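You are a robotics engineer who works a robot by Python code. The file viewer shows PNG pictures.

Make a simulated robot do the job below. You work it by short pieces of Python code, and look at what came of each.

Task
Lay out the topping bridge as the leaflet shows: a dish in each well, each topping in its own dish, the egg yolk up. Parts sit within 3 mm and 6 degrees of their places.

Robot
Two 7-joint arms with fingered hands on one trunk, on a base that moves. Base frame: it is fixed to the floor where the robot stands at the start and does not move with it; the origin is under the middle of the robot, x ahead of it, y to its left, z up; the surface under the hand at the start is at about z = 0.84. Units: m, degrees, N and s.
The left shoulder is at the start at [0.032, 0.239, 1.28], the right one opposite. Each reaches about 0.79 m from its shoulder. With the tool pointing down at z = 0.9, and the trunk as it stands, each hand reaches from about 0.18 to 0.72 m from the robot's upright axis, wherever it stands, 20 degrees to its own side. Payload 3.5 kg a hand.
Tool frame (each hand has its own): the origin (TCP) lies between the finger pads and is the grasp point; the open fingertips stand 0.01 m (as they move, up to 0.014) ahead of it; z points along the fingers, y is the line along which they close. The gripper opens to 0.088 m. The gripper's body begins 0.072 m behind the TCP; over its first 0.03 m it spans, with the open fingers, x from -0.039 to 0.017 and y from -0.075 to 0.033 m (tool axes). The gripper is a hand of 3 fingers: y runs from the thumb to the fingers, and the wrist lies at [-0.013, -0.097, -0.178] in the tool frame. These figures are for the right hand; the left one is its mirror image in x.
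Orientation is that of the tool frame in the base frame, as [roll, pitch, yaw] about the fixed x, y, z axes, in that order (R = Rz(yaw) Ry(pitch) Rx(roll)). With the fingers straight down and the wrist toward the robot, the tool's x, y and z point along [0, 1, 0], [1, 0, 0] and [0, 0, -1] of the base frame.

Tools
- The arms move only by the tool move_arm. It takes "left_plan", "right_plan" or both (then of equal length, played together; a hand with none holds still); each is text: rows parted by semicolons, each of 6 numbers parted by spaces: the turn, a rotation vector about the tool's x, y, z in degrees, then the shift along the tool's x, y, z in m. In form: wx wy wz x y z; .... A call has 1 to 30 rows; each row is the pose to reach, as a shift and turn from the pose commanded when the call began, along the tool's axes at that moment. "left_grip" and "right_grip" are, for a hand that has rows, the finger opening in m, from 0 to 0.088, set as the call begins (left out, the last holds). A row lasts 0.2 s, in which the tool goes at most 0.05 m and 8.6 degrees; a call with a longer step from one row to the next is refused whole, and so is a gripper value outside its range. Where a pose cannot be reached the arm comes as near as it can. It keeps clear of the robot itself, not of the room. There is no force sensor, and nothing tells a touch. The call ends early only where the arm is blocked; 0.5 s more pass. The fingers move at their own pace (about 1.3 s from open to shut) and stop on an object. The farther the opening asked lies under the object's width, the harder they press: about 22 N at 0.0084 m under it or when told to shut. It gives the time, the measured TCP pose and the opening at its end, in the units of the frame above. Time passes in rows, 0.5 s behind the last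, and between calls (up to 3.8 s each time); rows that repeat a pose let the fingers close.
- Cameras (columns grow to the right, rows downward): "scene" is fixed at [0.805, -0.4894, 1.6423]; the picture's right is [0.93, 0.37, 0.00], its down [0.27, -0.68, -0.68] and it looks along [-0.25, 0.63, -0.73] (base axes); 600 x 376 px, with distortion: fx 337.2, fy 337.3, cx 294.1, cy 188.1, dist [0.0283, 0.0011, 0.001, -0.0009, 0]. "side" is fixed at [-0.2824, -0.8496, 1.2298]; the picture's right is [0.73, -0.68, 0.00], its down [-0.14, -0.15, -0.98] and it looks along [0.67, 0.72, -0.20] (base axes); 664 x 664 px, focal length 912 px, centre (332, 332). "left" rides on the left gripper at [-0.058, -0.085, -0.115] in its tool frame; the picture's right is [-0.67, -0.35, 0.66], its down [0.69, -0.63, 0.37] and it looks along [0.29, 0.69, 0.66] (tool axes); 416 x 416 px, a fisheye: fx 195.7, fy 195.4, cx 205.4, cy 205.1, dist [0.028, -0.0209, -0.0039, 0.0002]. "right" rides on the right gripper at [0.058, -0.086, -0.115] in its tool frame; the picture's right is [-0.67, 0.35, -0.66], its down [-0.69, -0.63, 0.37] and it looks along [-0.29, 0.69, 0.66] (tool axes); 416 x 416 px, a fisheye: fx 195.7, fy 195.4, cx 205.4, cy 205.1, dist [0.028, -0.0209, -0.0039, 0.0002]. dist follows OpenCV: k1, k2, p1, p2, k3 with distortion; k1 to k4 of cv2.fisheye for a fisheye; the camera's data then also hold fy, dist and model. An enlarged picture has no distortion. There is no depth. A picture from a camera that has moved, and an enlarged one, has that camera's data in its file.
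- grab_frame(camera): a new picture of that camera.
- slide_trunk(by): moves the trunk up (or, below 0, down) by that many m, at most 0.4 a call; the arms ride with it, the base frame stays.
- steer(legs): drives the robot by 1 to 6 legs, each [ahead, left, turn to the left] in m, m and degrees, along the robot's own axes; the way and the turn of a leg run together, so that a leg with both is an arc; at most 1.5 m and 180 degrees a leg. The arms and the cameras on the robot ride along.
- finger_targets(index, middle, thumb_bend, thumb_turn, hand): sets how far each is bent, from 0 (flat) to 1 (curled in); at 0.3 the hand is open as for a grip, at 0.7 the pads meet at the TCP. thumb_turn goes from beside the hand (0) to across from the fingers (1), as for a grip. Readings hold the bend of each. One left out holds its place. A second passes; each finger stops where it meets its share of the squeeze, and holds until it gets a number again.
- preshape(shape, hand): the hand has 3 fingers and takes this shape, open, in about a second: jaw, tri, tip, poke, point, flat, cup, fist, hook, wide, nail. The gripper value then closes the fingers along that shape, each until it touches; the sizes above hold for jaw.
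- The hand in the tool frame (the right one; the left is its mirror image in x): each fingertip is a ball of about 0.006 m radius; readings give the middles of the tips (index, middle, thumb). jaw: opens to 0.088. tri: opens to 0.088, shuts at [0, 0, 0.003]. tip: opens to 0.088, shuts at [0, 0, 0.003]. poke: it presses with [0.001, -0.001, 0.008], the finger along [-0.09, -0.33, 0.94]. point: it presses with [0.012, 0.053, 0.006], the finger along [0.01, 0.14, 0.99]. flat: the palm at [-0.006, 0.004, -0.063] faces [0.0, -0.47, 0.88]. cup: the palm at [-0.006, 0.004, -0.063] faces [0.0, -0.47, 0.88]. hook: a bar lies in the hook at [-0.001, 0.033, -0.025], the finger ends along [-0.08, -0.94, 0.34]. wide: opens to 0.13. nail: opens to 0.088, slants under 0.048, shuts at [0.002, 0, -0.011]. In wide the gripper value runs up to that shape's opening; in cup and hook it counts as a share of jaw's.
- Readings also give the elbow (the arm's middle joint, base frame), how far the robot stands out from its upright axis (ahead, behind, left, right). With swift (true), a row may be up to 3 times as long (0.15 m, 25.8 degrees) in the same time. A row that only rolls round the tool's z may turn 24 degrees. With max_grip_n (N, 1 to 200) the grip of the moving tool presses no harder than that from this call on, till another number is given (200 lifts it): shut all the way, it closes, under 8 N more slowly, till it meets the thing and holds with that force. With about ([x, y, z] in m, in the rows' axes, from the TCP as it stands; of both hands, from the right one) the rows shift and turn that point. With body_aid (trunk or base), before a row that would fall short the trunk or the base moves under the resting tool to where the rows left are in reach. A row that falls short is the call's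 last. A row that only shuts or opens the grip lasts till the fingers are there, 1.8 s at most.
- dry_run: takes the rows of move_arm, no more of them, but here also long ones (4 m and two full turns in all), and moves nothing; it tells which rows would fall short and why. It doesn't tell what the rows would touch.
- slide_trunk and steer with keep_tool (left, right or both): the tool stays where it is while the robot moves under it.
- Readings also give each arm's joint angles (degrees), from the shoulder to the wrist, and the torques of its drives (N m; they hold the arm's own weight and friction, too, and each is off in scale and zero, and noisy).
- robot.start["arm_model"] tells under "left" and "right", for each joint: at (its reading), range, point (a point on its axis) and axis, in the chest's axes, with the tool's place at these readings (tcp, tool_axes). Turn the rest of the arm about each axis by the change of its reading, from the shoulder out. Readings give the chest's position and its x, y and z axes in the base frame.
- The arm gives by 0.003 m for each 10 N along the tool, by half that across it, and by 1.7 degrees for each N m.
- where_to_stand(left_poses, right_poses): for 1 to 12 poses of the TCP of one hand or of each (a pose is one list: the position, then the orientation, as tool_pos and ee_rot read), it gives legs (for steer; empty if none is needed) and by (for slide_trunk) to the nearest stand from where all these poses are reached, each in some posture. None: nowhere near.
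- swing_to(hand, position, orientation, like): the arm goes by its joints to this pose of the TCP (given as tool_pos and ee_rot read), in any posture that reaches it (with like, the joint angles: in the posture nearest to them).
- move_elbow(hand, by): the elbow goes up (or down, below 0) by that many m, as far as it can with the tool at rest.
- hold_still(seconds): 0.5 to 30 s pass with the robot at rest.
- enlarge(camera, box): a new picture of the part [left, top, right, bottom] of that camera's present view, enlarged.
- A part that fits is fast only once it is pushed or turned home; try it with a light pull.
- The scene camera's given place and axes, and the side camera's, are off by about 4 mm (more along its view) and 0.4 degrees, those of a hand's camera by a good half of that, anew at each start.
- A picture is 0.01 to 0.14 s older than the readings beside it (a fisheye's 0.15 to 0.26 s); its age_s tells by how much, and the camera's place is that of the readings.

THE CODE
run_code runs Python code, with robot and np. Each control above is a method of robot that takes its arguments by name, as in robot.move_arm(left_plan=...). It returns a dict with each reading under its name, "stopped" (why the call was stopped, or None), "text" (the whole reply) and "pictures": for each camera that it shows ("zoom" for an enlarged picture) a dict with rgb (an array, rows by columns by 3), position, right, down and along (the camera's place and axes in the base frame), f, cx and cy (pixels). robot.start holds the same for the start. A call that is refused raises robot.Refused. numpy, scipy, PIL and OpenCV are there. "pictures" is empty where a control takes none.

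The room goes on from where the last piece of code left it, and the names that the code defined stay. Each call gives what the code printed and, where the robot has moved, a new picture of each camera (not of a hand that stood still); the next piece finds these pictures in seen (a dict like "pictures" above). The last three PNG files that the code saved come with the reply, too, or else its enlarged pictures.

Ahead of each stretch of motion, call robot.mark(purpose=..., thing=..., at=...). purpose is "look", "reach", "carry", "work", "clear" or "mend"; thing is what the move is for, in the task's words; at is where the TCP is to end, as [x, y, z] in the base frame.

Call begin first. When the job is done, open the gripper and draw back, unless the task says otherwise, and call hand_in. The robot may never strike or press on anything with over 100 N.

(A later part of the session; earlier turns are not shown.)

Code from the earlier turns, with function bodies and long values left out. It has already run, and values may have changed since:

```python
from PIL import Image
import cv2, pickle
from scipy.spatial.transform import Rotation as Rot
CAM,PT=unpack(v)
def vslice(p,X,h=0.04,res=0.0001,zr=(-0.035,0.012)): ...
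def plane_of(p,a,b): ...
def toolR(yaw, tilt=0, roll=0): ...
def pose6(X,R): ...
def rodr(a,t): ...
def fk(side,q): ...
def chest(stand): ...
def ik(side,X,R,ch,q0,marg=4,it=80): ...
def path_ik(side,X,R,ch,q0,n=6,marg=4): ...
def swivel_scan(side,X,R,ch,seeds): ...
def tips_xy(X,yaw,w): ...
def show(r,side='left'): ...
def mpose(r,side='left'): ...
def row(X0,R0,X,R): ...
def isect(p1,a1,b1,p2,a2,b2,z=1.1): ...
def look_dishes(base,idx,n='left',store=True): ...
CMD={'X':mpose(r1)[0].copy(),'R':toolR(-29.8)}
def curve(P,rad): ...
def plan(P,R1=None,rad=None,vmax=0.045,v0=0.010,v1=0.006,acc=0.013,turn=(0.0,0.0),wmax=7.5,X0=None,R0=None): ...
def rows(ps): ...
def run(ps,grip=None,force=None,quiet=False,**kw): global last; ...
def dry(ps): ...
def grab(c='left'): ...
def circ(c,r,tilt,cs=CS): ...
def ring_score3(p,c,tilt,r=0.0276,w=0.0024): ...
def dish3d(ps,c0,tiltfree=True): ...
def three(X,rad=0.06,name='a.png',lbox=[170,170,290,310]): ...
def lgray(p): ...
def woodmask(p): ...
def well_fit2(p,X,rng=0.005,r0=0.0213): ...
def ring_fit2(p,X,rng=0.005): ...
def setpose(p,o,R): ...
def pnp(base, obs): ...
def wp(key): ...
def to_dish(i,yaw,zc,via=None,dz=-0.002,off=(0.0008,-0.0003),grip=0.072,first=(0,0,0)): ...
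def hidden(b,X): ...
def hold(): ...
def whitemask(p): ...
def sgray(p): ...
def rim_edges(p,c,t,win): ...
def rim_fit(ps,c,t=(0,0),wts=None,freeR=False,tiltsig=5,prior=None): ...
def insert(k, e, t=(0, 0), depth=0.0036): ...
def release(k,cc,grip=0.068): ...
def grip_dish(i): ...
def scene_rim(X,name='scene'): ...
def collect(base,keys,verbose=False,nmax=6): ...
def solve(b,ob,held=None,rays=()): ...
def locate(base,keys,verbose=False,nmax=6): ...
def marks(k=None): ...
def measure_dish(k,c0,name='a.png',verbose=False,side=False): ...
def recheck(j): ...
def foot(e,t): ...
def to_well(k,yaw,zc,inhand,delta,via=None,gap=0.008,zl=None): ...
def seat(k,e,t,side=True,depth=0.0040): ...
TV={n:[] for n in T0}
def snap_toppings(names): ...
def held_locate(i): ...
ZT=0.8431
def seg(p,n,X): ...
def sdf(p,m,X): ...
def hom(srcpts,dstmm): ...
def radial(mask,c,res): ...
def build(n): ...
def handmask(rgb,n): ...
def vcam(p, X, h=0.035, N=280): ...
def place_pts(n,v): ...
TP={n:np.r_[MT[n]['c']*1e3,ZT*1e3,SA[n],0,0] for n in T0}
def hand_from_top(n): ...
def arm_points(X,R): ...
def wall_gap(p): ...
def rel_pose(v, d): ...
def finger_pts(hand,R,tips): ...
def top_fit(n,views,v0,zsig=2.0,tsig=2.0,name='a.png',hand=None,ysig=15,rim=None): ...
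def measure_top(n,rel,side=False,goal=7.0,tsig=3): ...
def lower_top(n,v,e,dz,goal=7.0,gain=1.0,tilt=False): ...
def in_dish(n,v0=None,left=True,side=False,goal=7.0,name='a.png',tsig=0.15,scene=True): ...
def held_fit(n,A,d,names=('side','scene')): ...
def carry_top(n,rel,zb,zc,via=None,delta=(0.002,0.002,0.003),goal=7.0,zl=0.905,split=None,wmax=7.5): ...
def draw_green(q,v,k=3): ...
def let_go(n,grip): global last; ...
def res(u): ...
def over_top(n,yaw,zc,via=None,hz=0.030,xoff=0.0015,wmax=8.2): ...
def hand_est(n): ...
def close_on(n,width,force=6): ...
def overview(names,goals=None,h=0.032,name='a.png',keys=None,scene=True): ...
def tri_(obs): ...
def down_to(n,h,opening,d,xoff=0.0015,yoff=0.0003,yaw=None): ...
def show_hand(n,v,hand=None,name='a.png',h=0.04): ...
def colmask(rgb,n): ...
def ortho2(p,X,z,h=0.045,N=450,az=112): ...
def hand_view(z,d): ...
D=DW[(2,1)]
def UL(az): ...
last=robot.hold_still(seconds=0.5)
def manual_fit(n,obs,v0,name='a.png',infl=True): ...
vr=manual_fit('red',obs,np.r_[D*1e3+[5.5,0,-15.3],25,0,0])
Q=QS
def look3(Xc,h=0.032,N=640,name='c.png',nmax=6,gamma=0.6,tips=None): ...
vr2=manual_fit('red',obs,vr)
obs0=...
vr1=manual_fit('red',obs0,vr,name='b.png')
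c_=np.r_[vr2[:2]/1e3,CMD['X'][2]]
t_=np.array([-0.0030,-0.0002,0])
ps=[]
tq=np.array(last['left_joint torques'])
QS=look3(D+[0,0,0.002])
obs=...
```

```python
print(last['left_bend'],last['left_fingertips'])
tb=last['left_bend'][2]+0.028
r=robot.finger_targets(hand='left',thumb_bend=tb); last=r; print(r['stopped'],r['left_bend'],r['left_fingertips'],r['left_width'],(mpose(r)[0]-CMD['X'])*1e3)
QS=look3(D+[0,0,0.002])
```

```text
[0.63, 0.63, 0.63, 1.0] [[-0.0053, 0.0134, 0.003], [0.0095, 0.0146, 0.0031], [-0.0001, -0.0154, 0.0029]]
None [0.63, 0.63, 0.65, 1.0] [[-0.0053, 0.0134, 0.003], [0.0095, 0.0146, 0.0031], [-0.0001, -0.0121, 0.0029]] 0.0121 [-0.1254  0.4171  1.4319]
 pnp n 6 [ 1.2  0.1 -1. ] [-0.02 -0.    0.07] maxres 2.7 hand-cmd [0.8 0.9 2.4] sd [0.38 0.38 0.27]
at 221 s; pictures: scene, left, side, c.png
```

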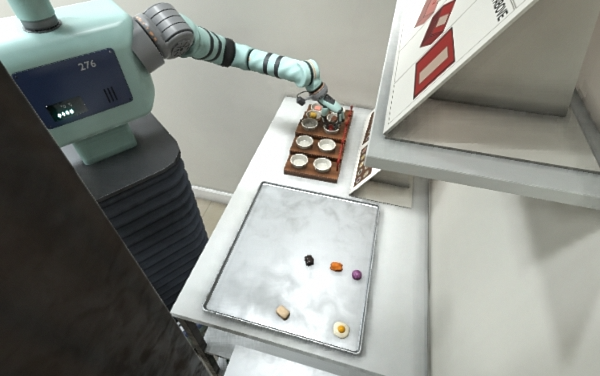

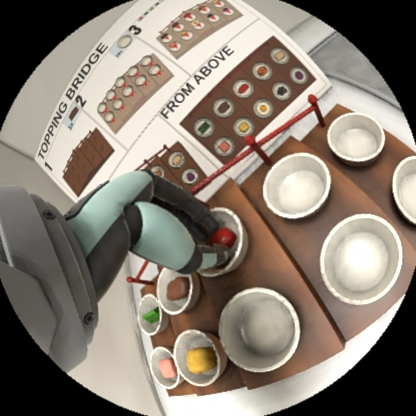

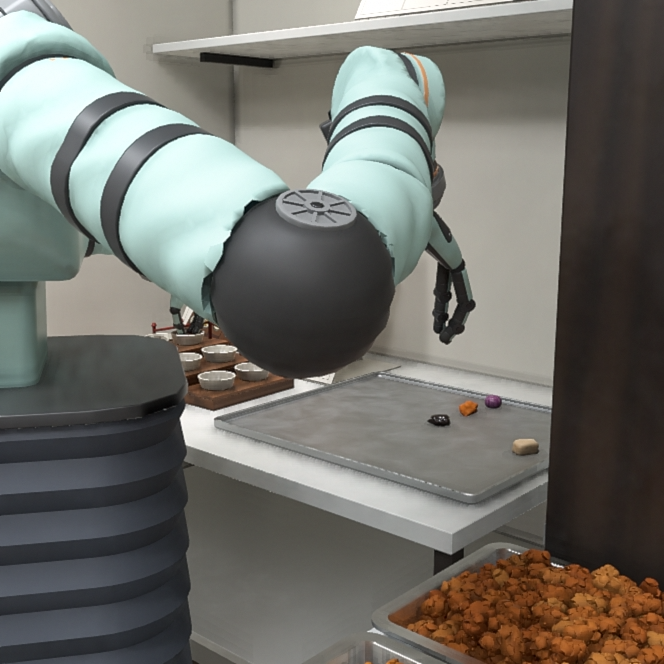

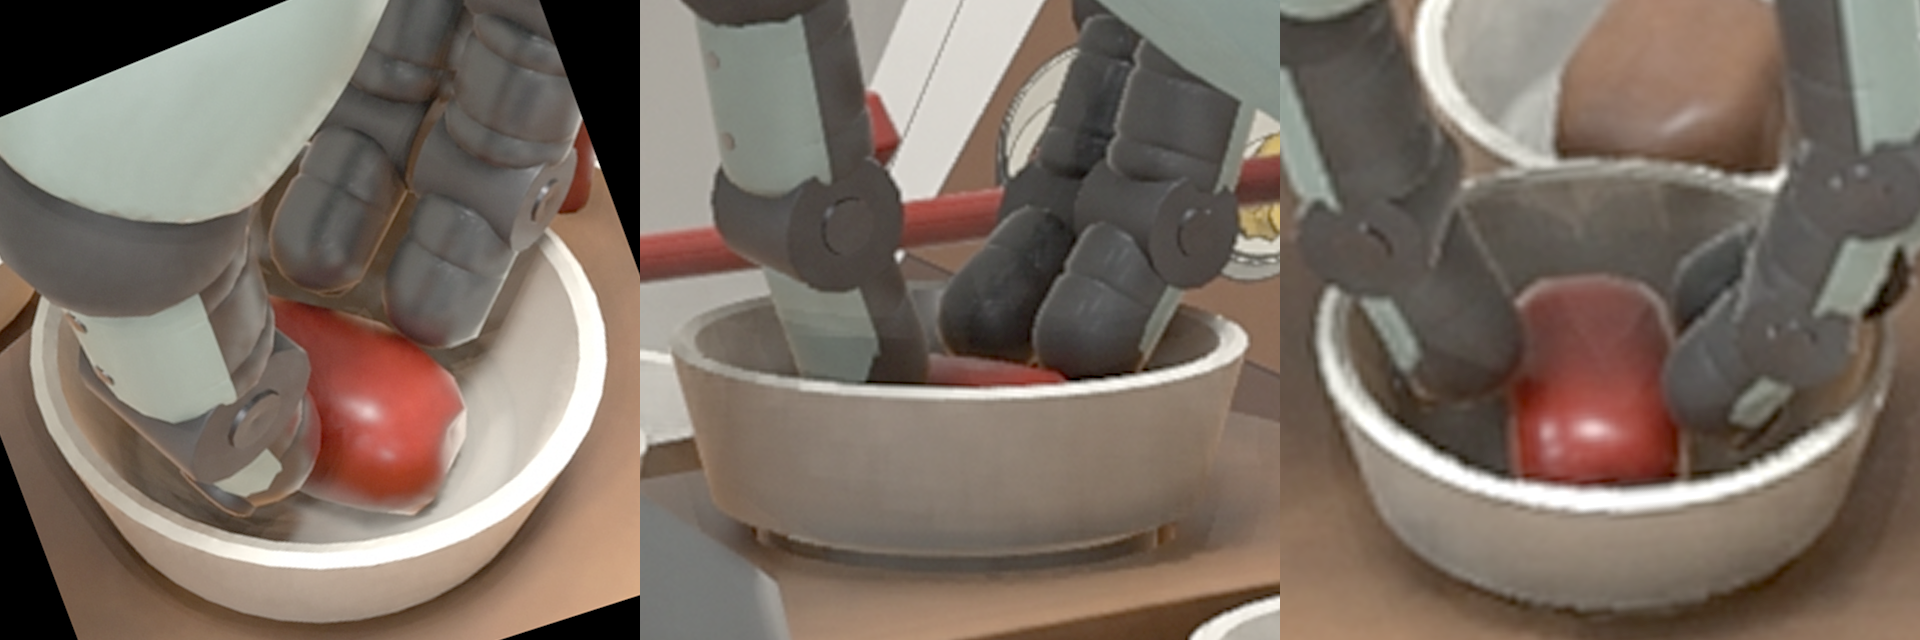

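```python
obs=[(QS[0],[(274,297),(320,309),(385,328),(430,354),(457,379),(468,423),(455,456),(436,503),(420,514),(375,511),(302,493)]),
     (QS[2],[(x-1280,y) for x,y in [(1514,300),(1530,283),(1590,274),(1650,282),(1672,312),(1690,450),(1510,410),(1512,450)]]),
     (QS[1],[(x-640,y) for x,y in [(935,354),(980,358),(1040,367),(1070,378)]])]
vr3=manual_fit('red',obs,np.r_[D*1e3+[0,0,-15.3],12,0,0])
vr3h=manual_fit('red',obs[:1],np.r_[D*1e3+[0,0,-15.3],12,0,0],name='b.png')
Q=QS; u7,l7=UL(7)
for nm,ob in {'index':[(0,(443,290)),(1,(452,325)),(2,(440,372))],'middle':[(0,(327,238)),(1,(356,308)),(2,(450,292))],'thumb':[(0,(258,440)),(2,(182,342))]}.items():
    p,e_=tri_(ob); print(nm,'u,l,z',(np.array([(p-D)@u7,(p-D)@l7,(p-D)[2]])*1e3).round(1),e_)
# top view of the topping from the hand picture, on the plane of its widest outline
zq=QS[0]; im=ortho2(zq,D,D[2]-0.009,h=0.03,N=600,az=7).copy(); cv2.line(im,(0,300),(600,300),(0,255,0),1); cv2.line(im,(300,0),(300,600),(0,255,0),1)
im2=ortho2(QS[2],D,D[2]-0.009,h=0.03,N=600,az=7).copy(); cv2.line(im2,(0,300),(600,300),(0,255,0),1); cv2.line(im2,(300,0),(300,600),(0,255,0),1)
im3=ortho2(TV['red'][1],np.r_[TP['red'][:2]/1e3,0],ZT+0.0063,h=0.03,N=600,az=-158).copy(); cv2.line(im3,(0,300),(600,300),(0,255,0),1); cv2.line(im3,(300,0),(300,600),(0,255,0),1)
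Image.fromarray(np.clip(255*(np.hstack([im,im2,im3])/255.)**0.7,0,255).astype(np.uint8)).save('c.png')
```

```text
offset [ -1.   -0.4 -15.3] yaw 19.8 infl -0.51 rms 0.66
offset [ -1.6  -0.8 -15.3] yaw 25.7 infl -0.53 rms 0.32
index u,l,z [12.3 -6.4  0.8] [0.7, 0.3, 0.6]
middle u,l,z [11.9  8.   0.3] [0.6, 0.3, 0.4]
thumb u,l,z [-13.9  -2.8  -0.3] [0.5, 0.5]
at 221 s; pictures: a.png, b.png, c.png
```

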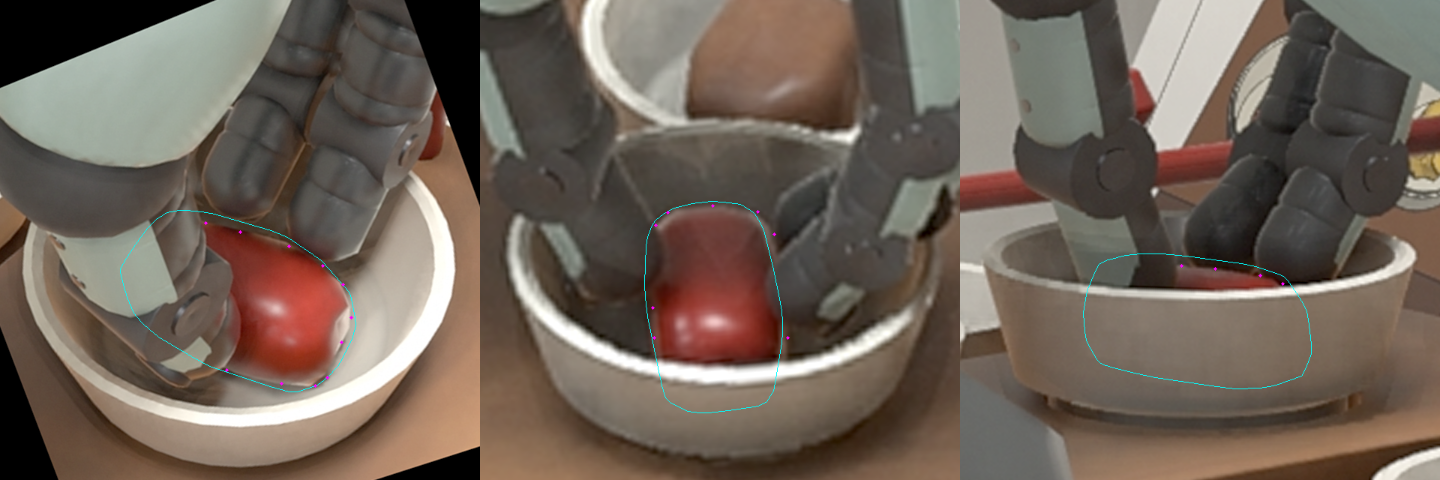

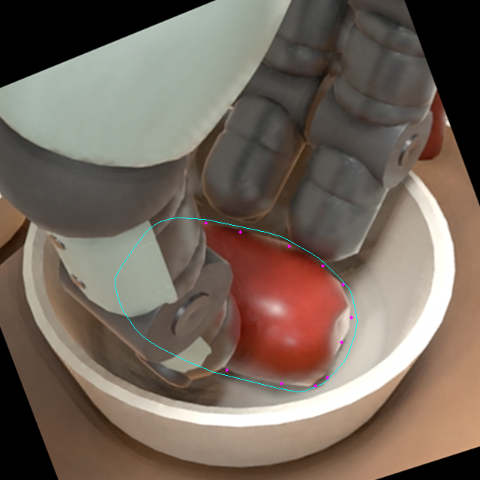

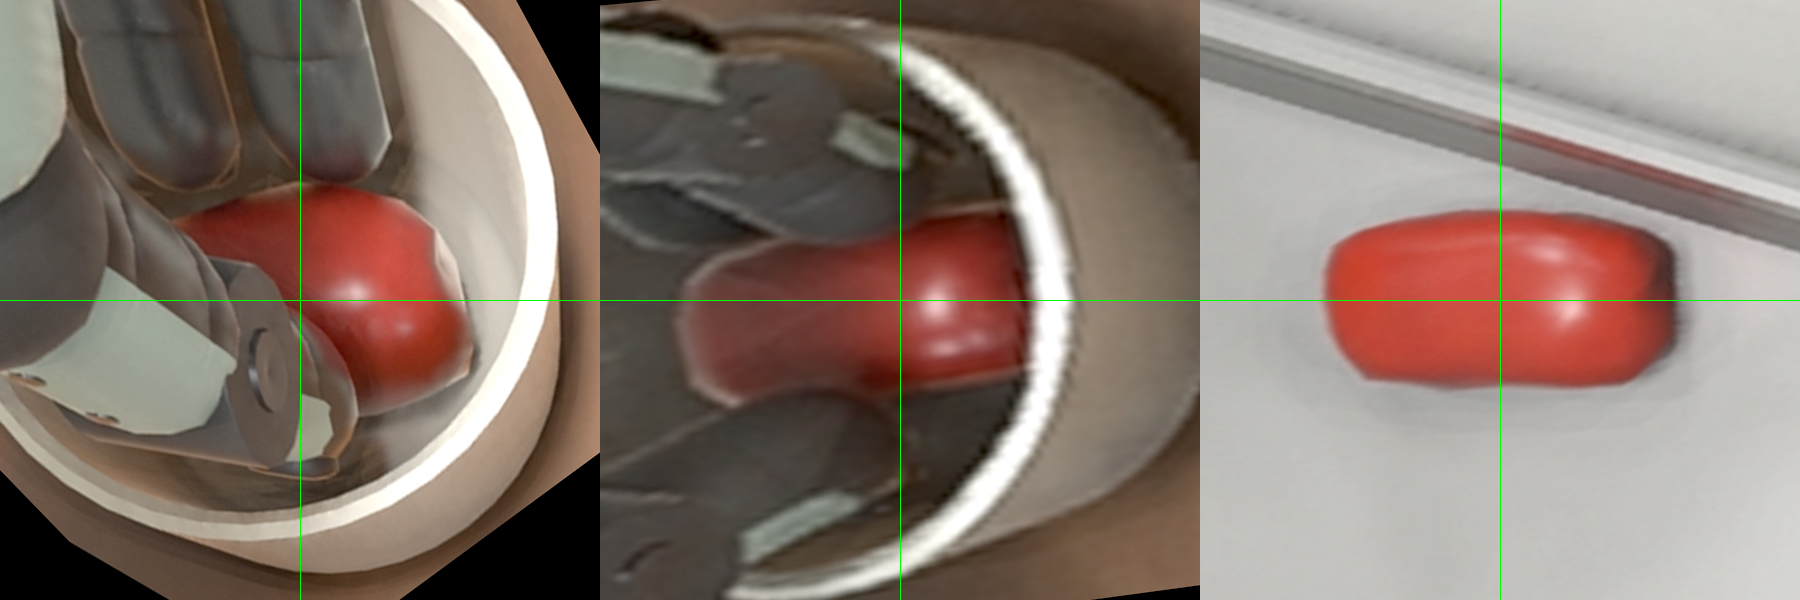

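```python
tb+=0.0155
r=robot.finger_targets(hand='left',thumb_bend=tb); last=r; print(r['stopped'],r['left_bend'],r['left_fingertips'],r['left_width'],(mpose(r)[0]-CMD['X'])*1e3)
QS=look3(D+[0,0,0.002])
def topviews(QS,D,zoff=-0.009,name='a.png',which=(0,2),ref=None):
    ims=[ortho2(QS[i],D,D[2]+zoff,h=0.03,N=600,az=7).copy() for i in which]+([] if ref is None else [ref.copy()])
    for im in ims: cv2.line(im,(0,300),(600,300),(0,255,0),1); cv2.line(im,(300,0),(300,600),(0,255,0),1)
    Image.fromarray(np.clip(255*(np.hstack(ims)/255.)**0.7,0,255).astype(np.uint8)).save(name)
topviews(QS,D,ref=im2)
```

```text
None [0.63, 0.63, 0.67, 1.0] [[-0.0053, 0.0134, 0.003], [0.0095, 0.0146, 0.0031], [-0.0003, -0.011, 0.0029]] 0.01 [-0.1254  0.4171  1.4319]
 pnp n 6 [ 1.1  0.3 -1. ] [-0.01 -0.04  0.13] maxres 2.1 hand-cmd [0.7 1.1 2.4] sd [0.38 0.4  0.28]
at 222 s; pictures: scene, side, c.png, a.png
```

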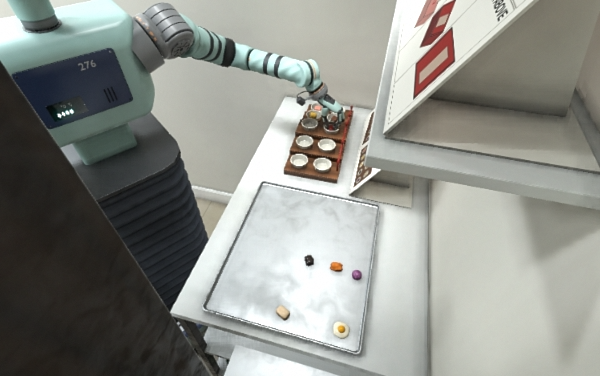

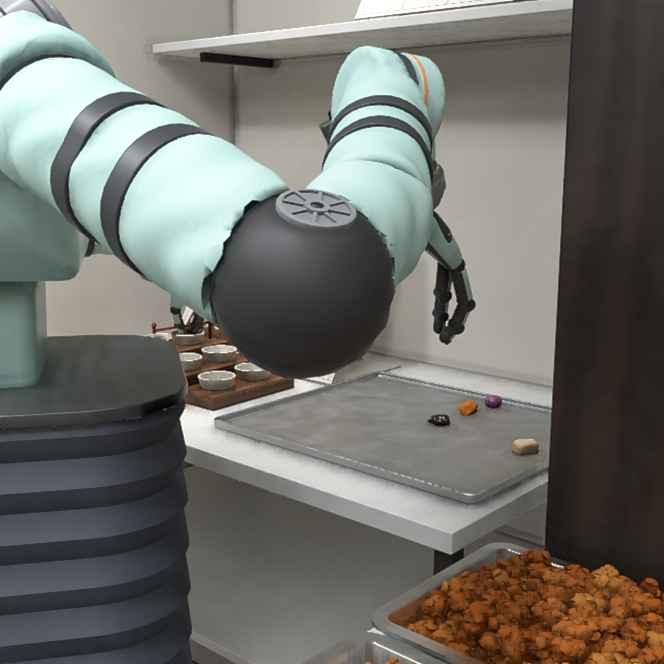

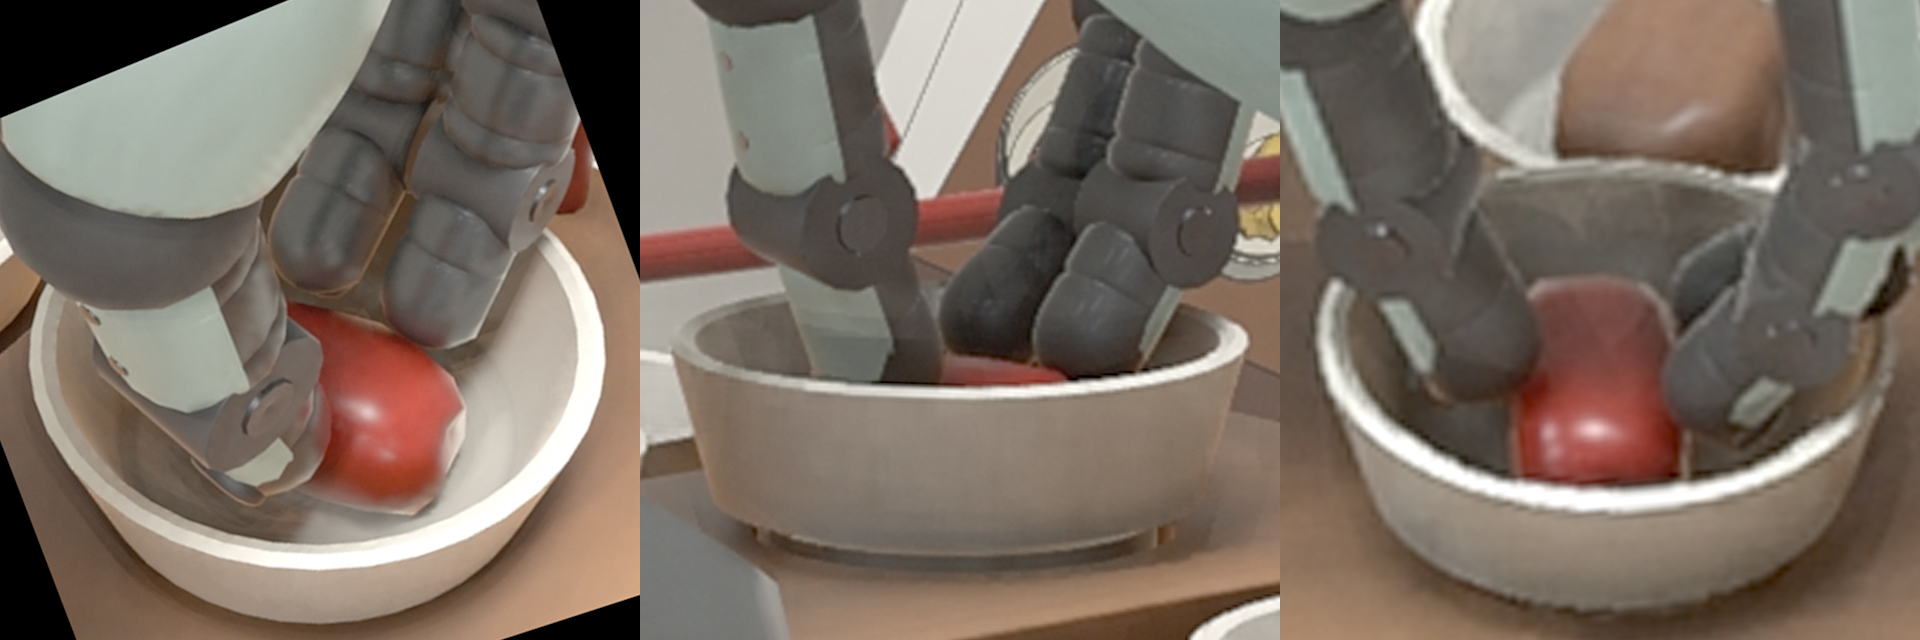

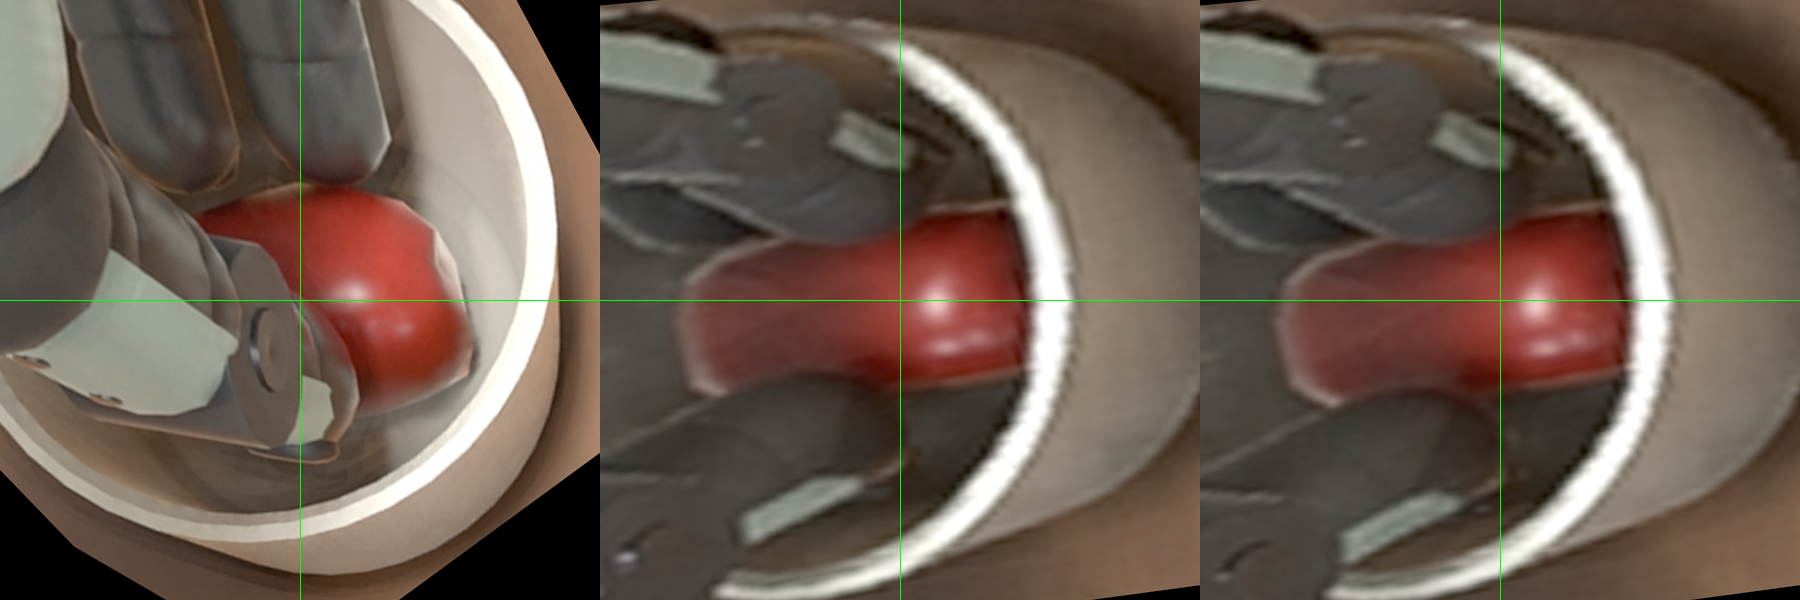

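```python
Xn=CMD['X']+0.0005*u7+[0,0,-0.0018]
tq=np.array(last['left_joint torques']); run([((CMD['X']+Xn)/2,CMD['R']),(Xn,CMD['R']),(Xn,CMD['R'])]); print((np.array(last['left_joint torques'])-tq).round(1),last['left_fingertips'])
QS=look3(D+[0,0,0.002]); topviews(QS,D,ref=im2)
```

```text
t 223.0 rows 3 cmd [0.5776 0.4505 0.9155] err mm [0.3 0.8 3.2] deg [ 0.2   0.03 -0.1 ] w 0.0091 q [-34.7, 45.2, 35.0, 101.2, 63.1, -63.6, 34.7] elbow [0.1931, 0.4513, 1.1127]
[-0.8 -1.5 -0.6 -0.4  0.1 -0.2  0. ] [[-0.0053, 0.0134, 0.003], [0.0095, 0.0146, 0.0031], [0.0004, -0.0084, 0.0018]]
 pnp n 6 [ 1.4 -0.7 -0.8] [-0.03 -0.06  0.13] maxres 2.8 hand-cmd [0.5 0.8 3.3] sd [0.4  0.4  0.28]
at 223 s; pictures: scene, side, c.png, a.png
```

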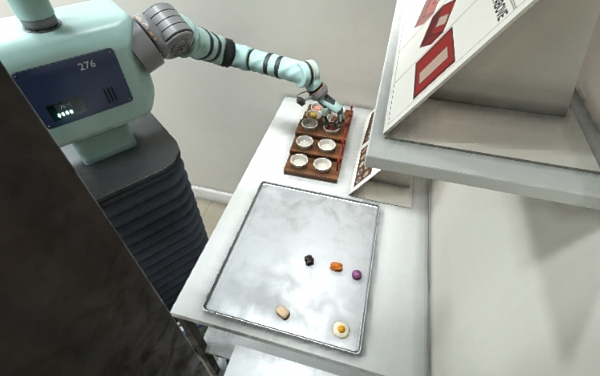

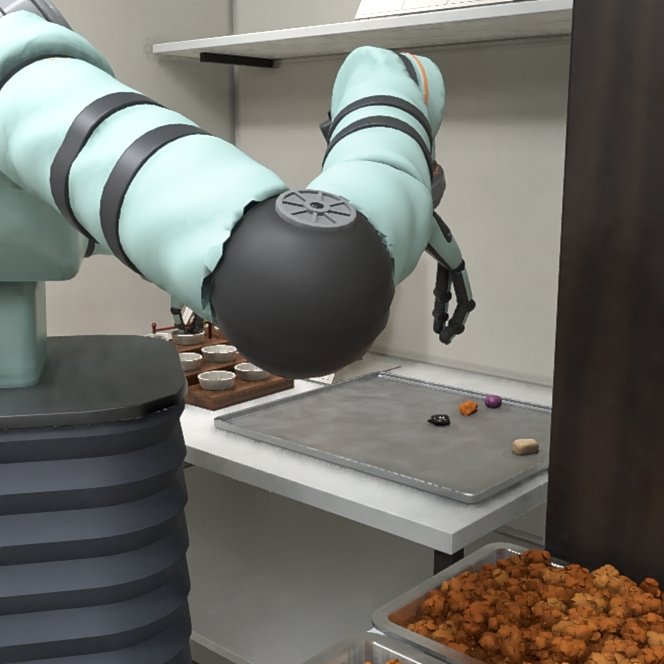

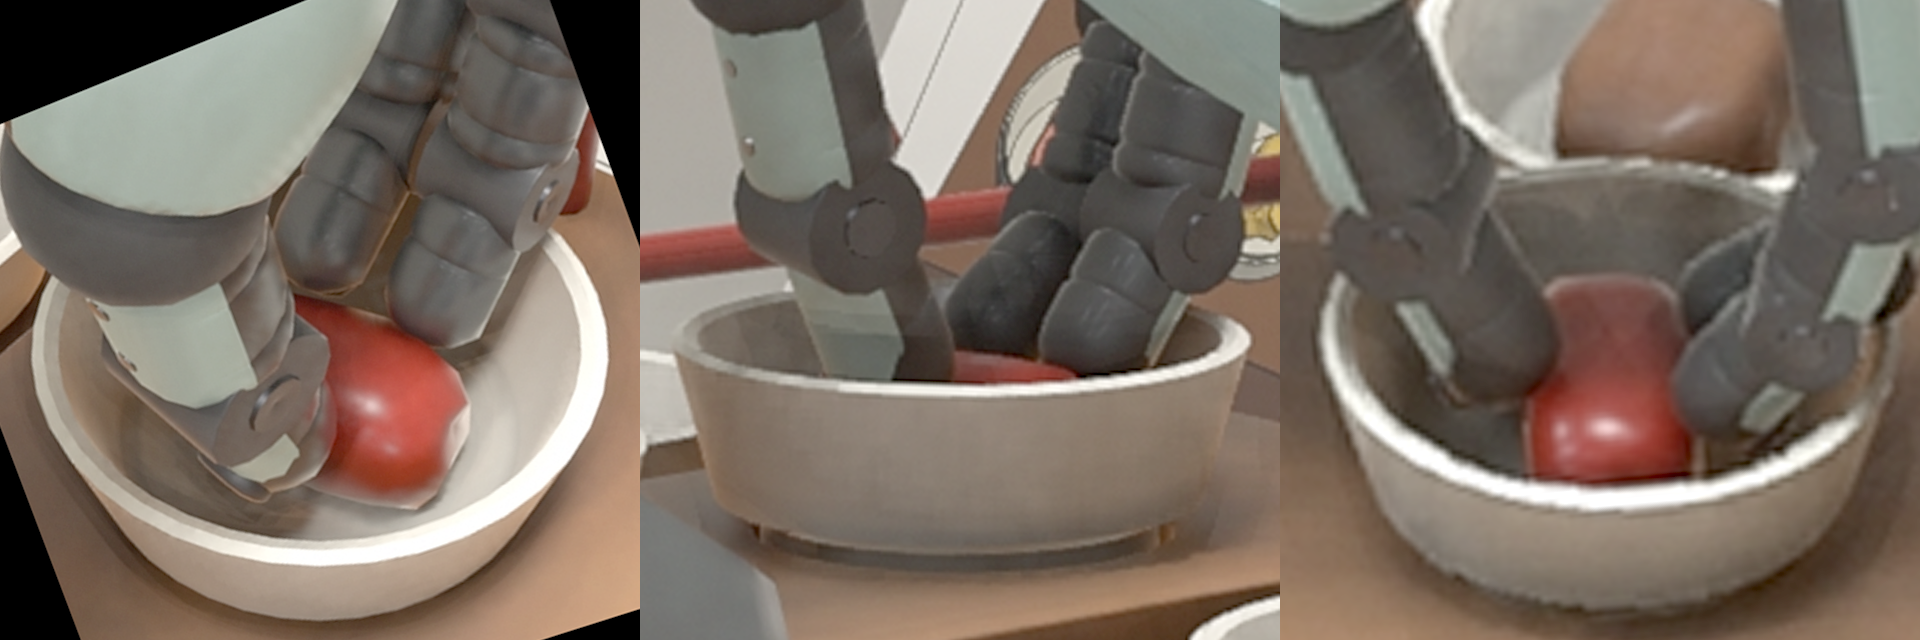

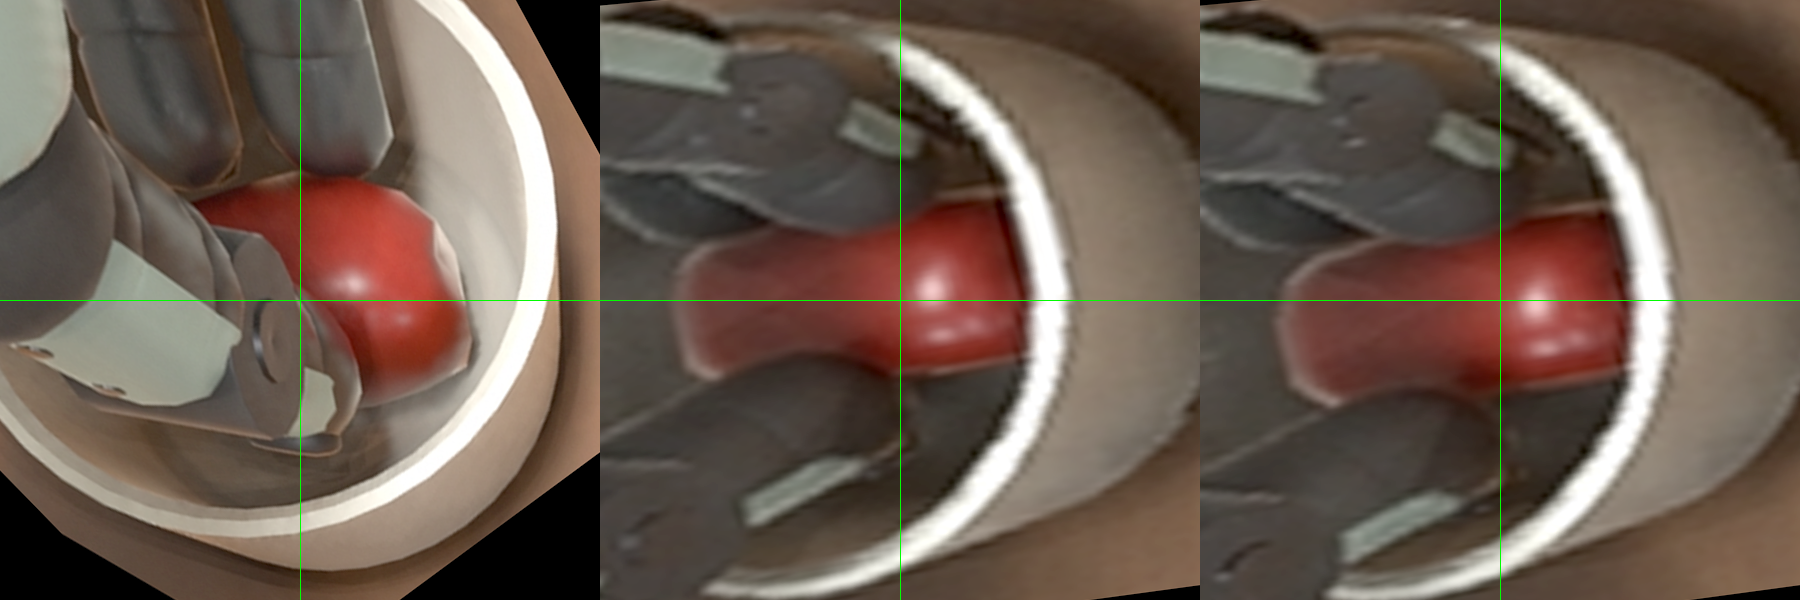

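```python
c_=np.r_[(D+0.001*u7)[:2]-[0.0005,0.0008],CMD['X'][2]]; ps=[]
for f in (0.2,0.55,0.85,1.0,1.0):
    Rf=Rot.from_euler('z',-9*f,degrees=True).as_matrix(); ps.append((c_-0.0004*u7*f+Rf@(CMD['X']-c_)+[0,0,0.0003*f],Rf@CMD['R']))
im2=ortho2(QS[2],D,D[2]-0.009,h=0.03,N=600,az=7).copy()
tq=np.array(last['left_joint torques']); run(ps); print((np.array(last['left_joint torques'])-tq).round(1),last['left_fingertips'])
QS=look3(D+[0,0,0.002]); topviews(QS,D,ref=im2)
```

```text
t 224.5 rows 5 cmd [0.5767 0.4509 0.9158] err mm [-0.9 -0.6  0.7] deg [ 0.1 -0.1 -0. ] w 0.0111 q [-36.5, 47.3, 34.7, 98.6, 71.5, -58.5, 20.7] elbow [0.1903, 0.4579, 1.1245]
[ 0.9  1.   0.2 -0.5  0.1  0.  -0. ] [[-0.0057, 0.0148, 0.0023], [0.0095, 0.0146, 0.0031], [0.0006, -0.011, 0.0014]]
 pnp n 6 [ 0.1  0.1 -0.1] [ 0.03 -0.03  0.27] maxres 6.2 hand-cmd [-0.6 -0.2  1.8] sd [0.39 0.42 0.32]
at 225 s; pictures: scene, left, side, c.png, a.png
```

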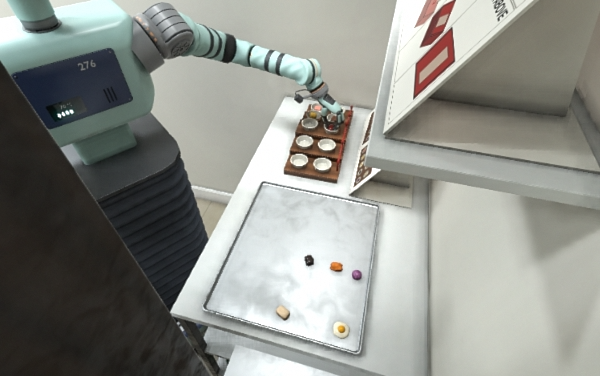

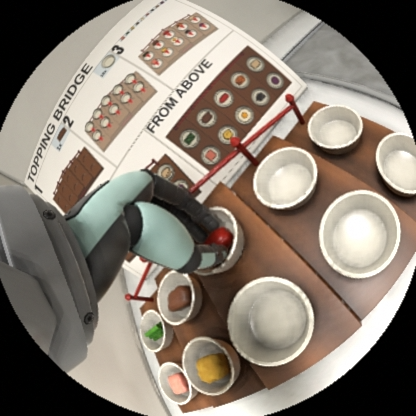

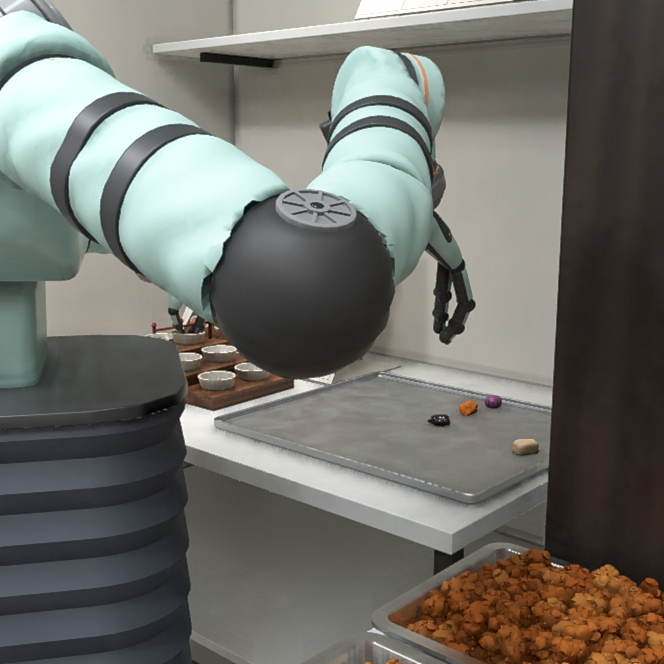

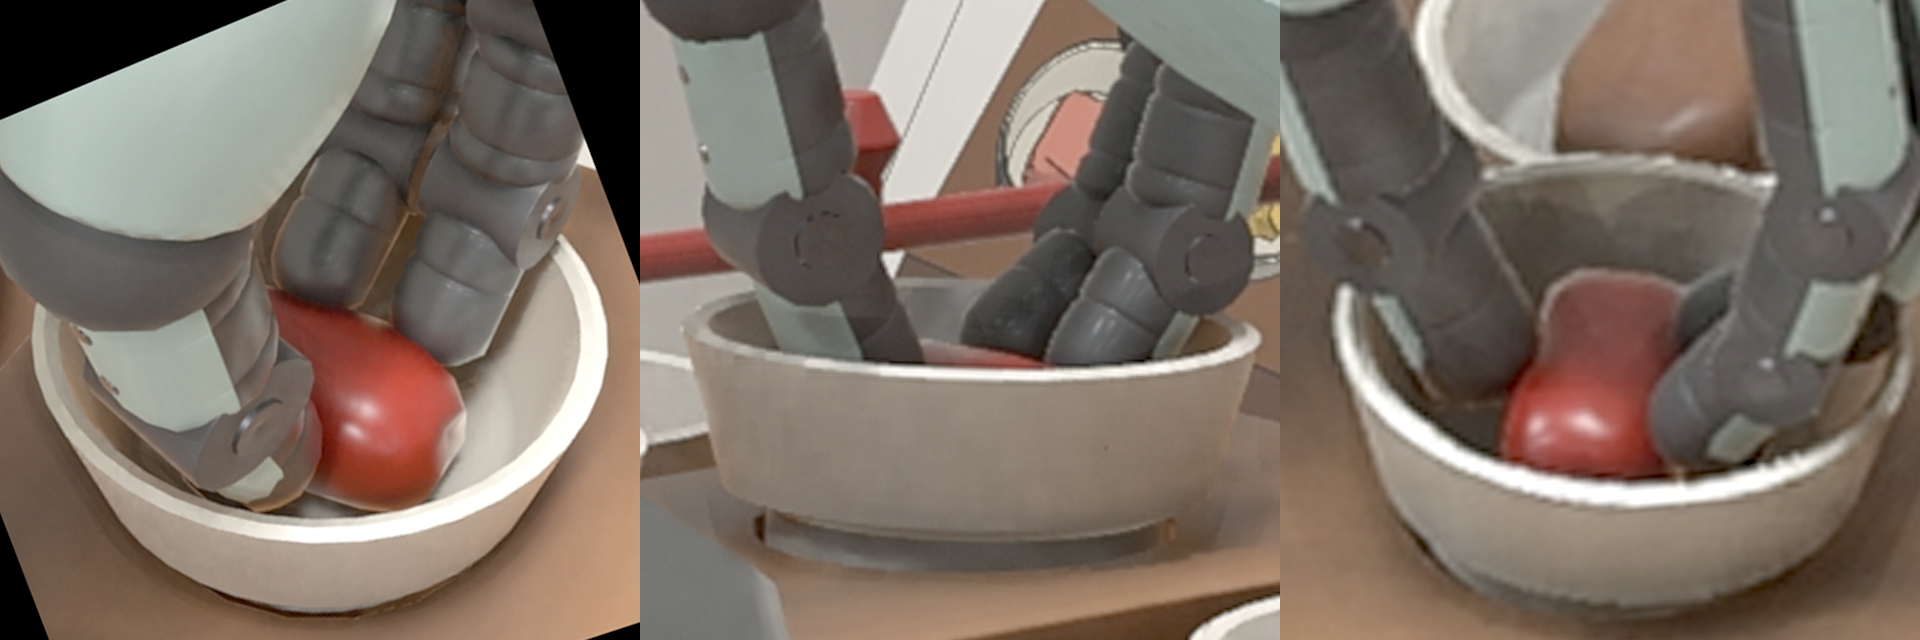

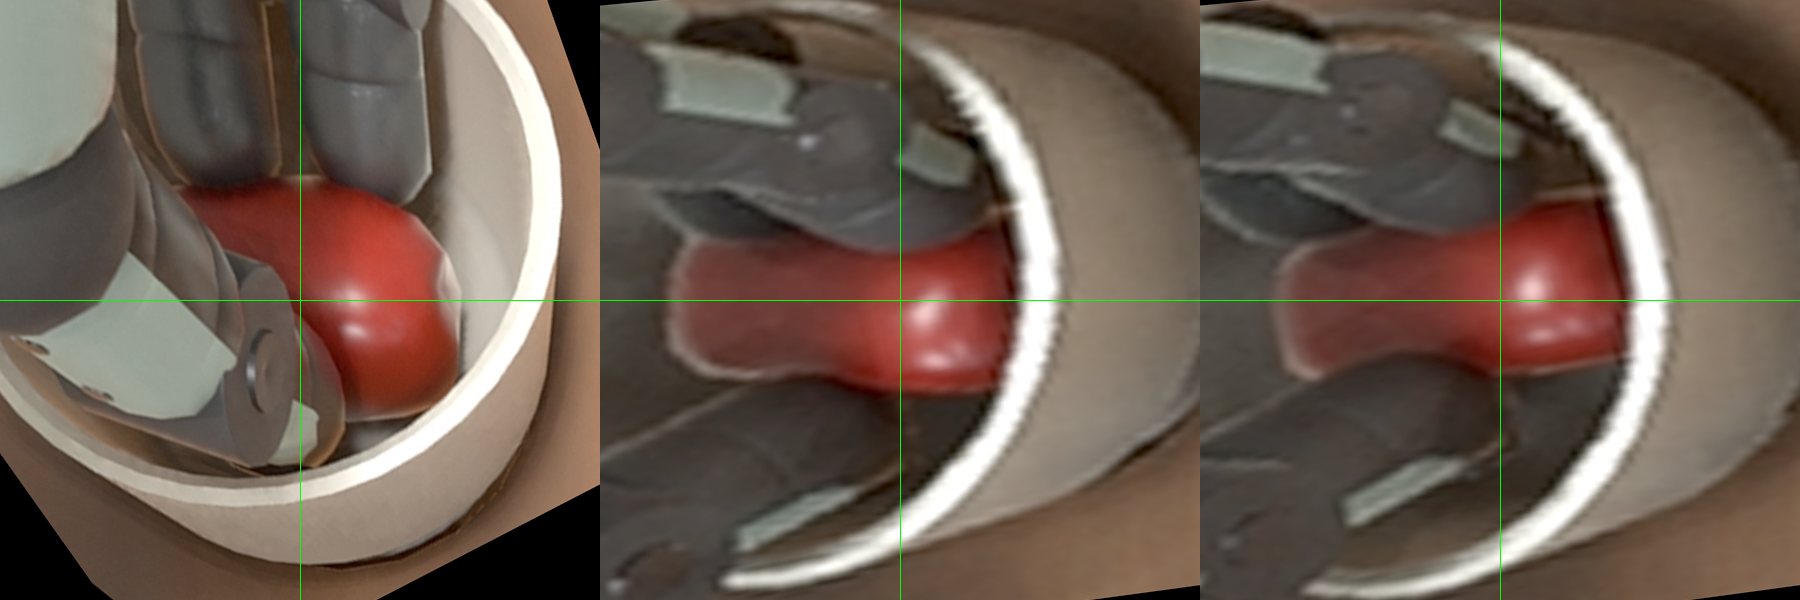

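```python
r=robot.finger_targets(hand='left',thumb_bend=tb-0.02); last=r; print(r['left_fingertips'])
X=CMD['X']
robot.mark(purpose='clear',thing='red topping in its dish',at=(X+[0,0,0.02]).tolist())
run(plan([X+[-0.0005,0,0.020]],v0=0.002,v1=0.004,acc=0.002))
QS=look3(D+[0,0,0.002]); topviews(QS,D,ref=im3)
c2,t_,inf=scene_rim(D); print((c2-PT[('w',(2,1))])*1e3,(c2-D)*1e3,t_,inf['n'],inf['med'])
```

```text
[[-0.0049, 0.0141, 0.0022], [0.0095, 0.0146, 0.0031], [0.0001, -0.0121, 0.0028]]
t 227.1 rows 5 cmd [0.5762 0.4509 0.9358] err mm [-0.8  0.4  2.4] deg [ 0.1 -0.  -0. ] w 0.0118 q [-38.3, 49.1, 36.6, 100.7, 73.6, -60.3, 22.8] elbow [0.1909, 0.4641, 1.1389]
 pnp n 6 [ 1.  -1.  -1.4] [-0.06 -0.03  0.17] maxres 2.8 hand-cmd [ 0.4  1.3 -0.4] sd [0.44 0.47 0.34]
[ 1.1017  0.5802 19.7   ] [1.6728 0.9673 0.    ] [0.2881 0.1225] [164] 0.132
at 227 s; pictures: scene, left, side, c.png, a.png
```

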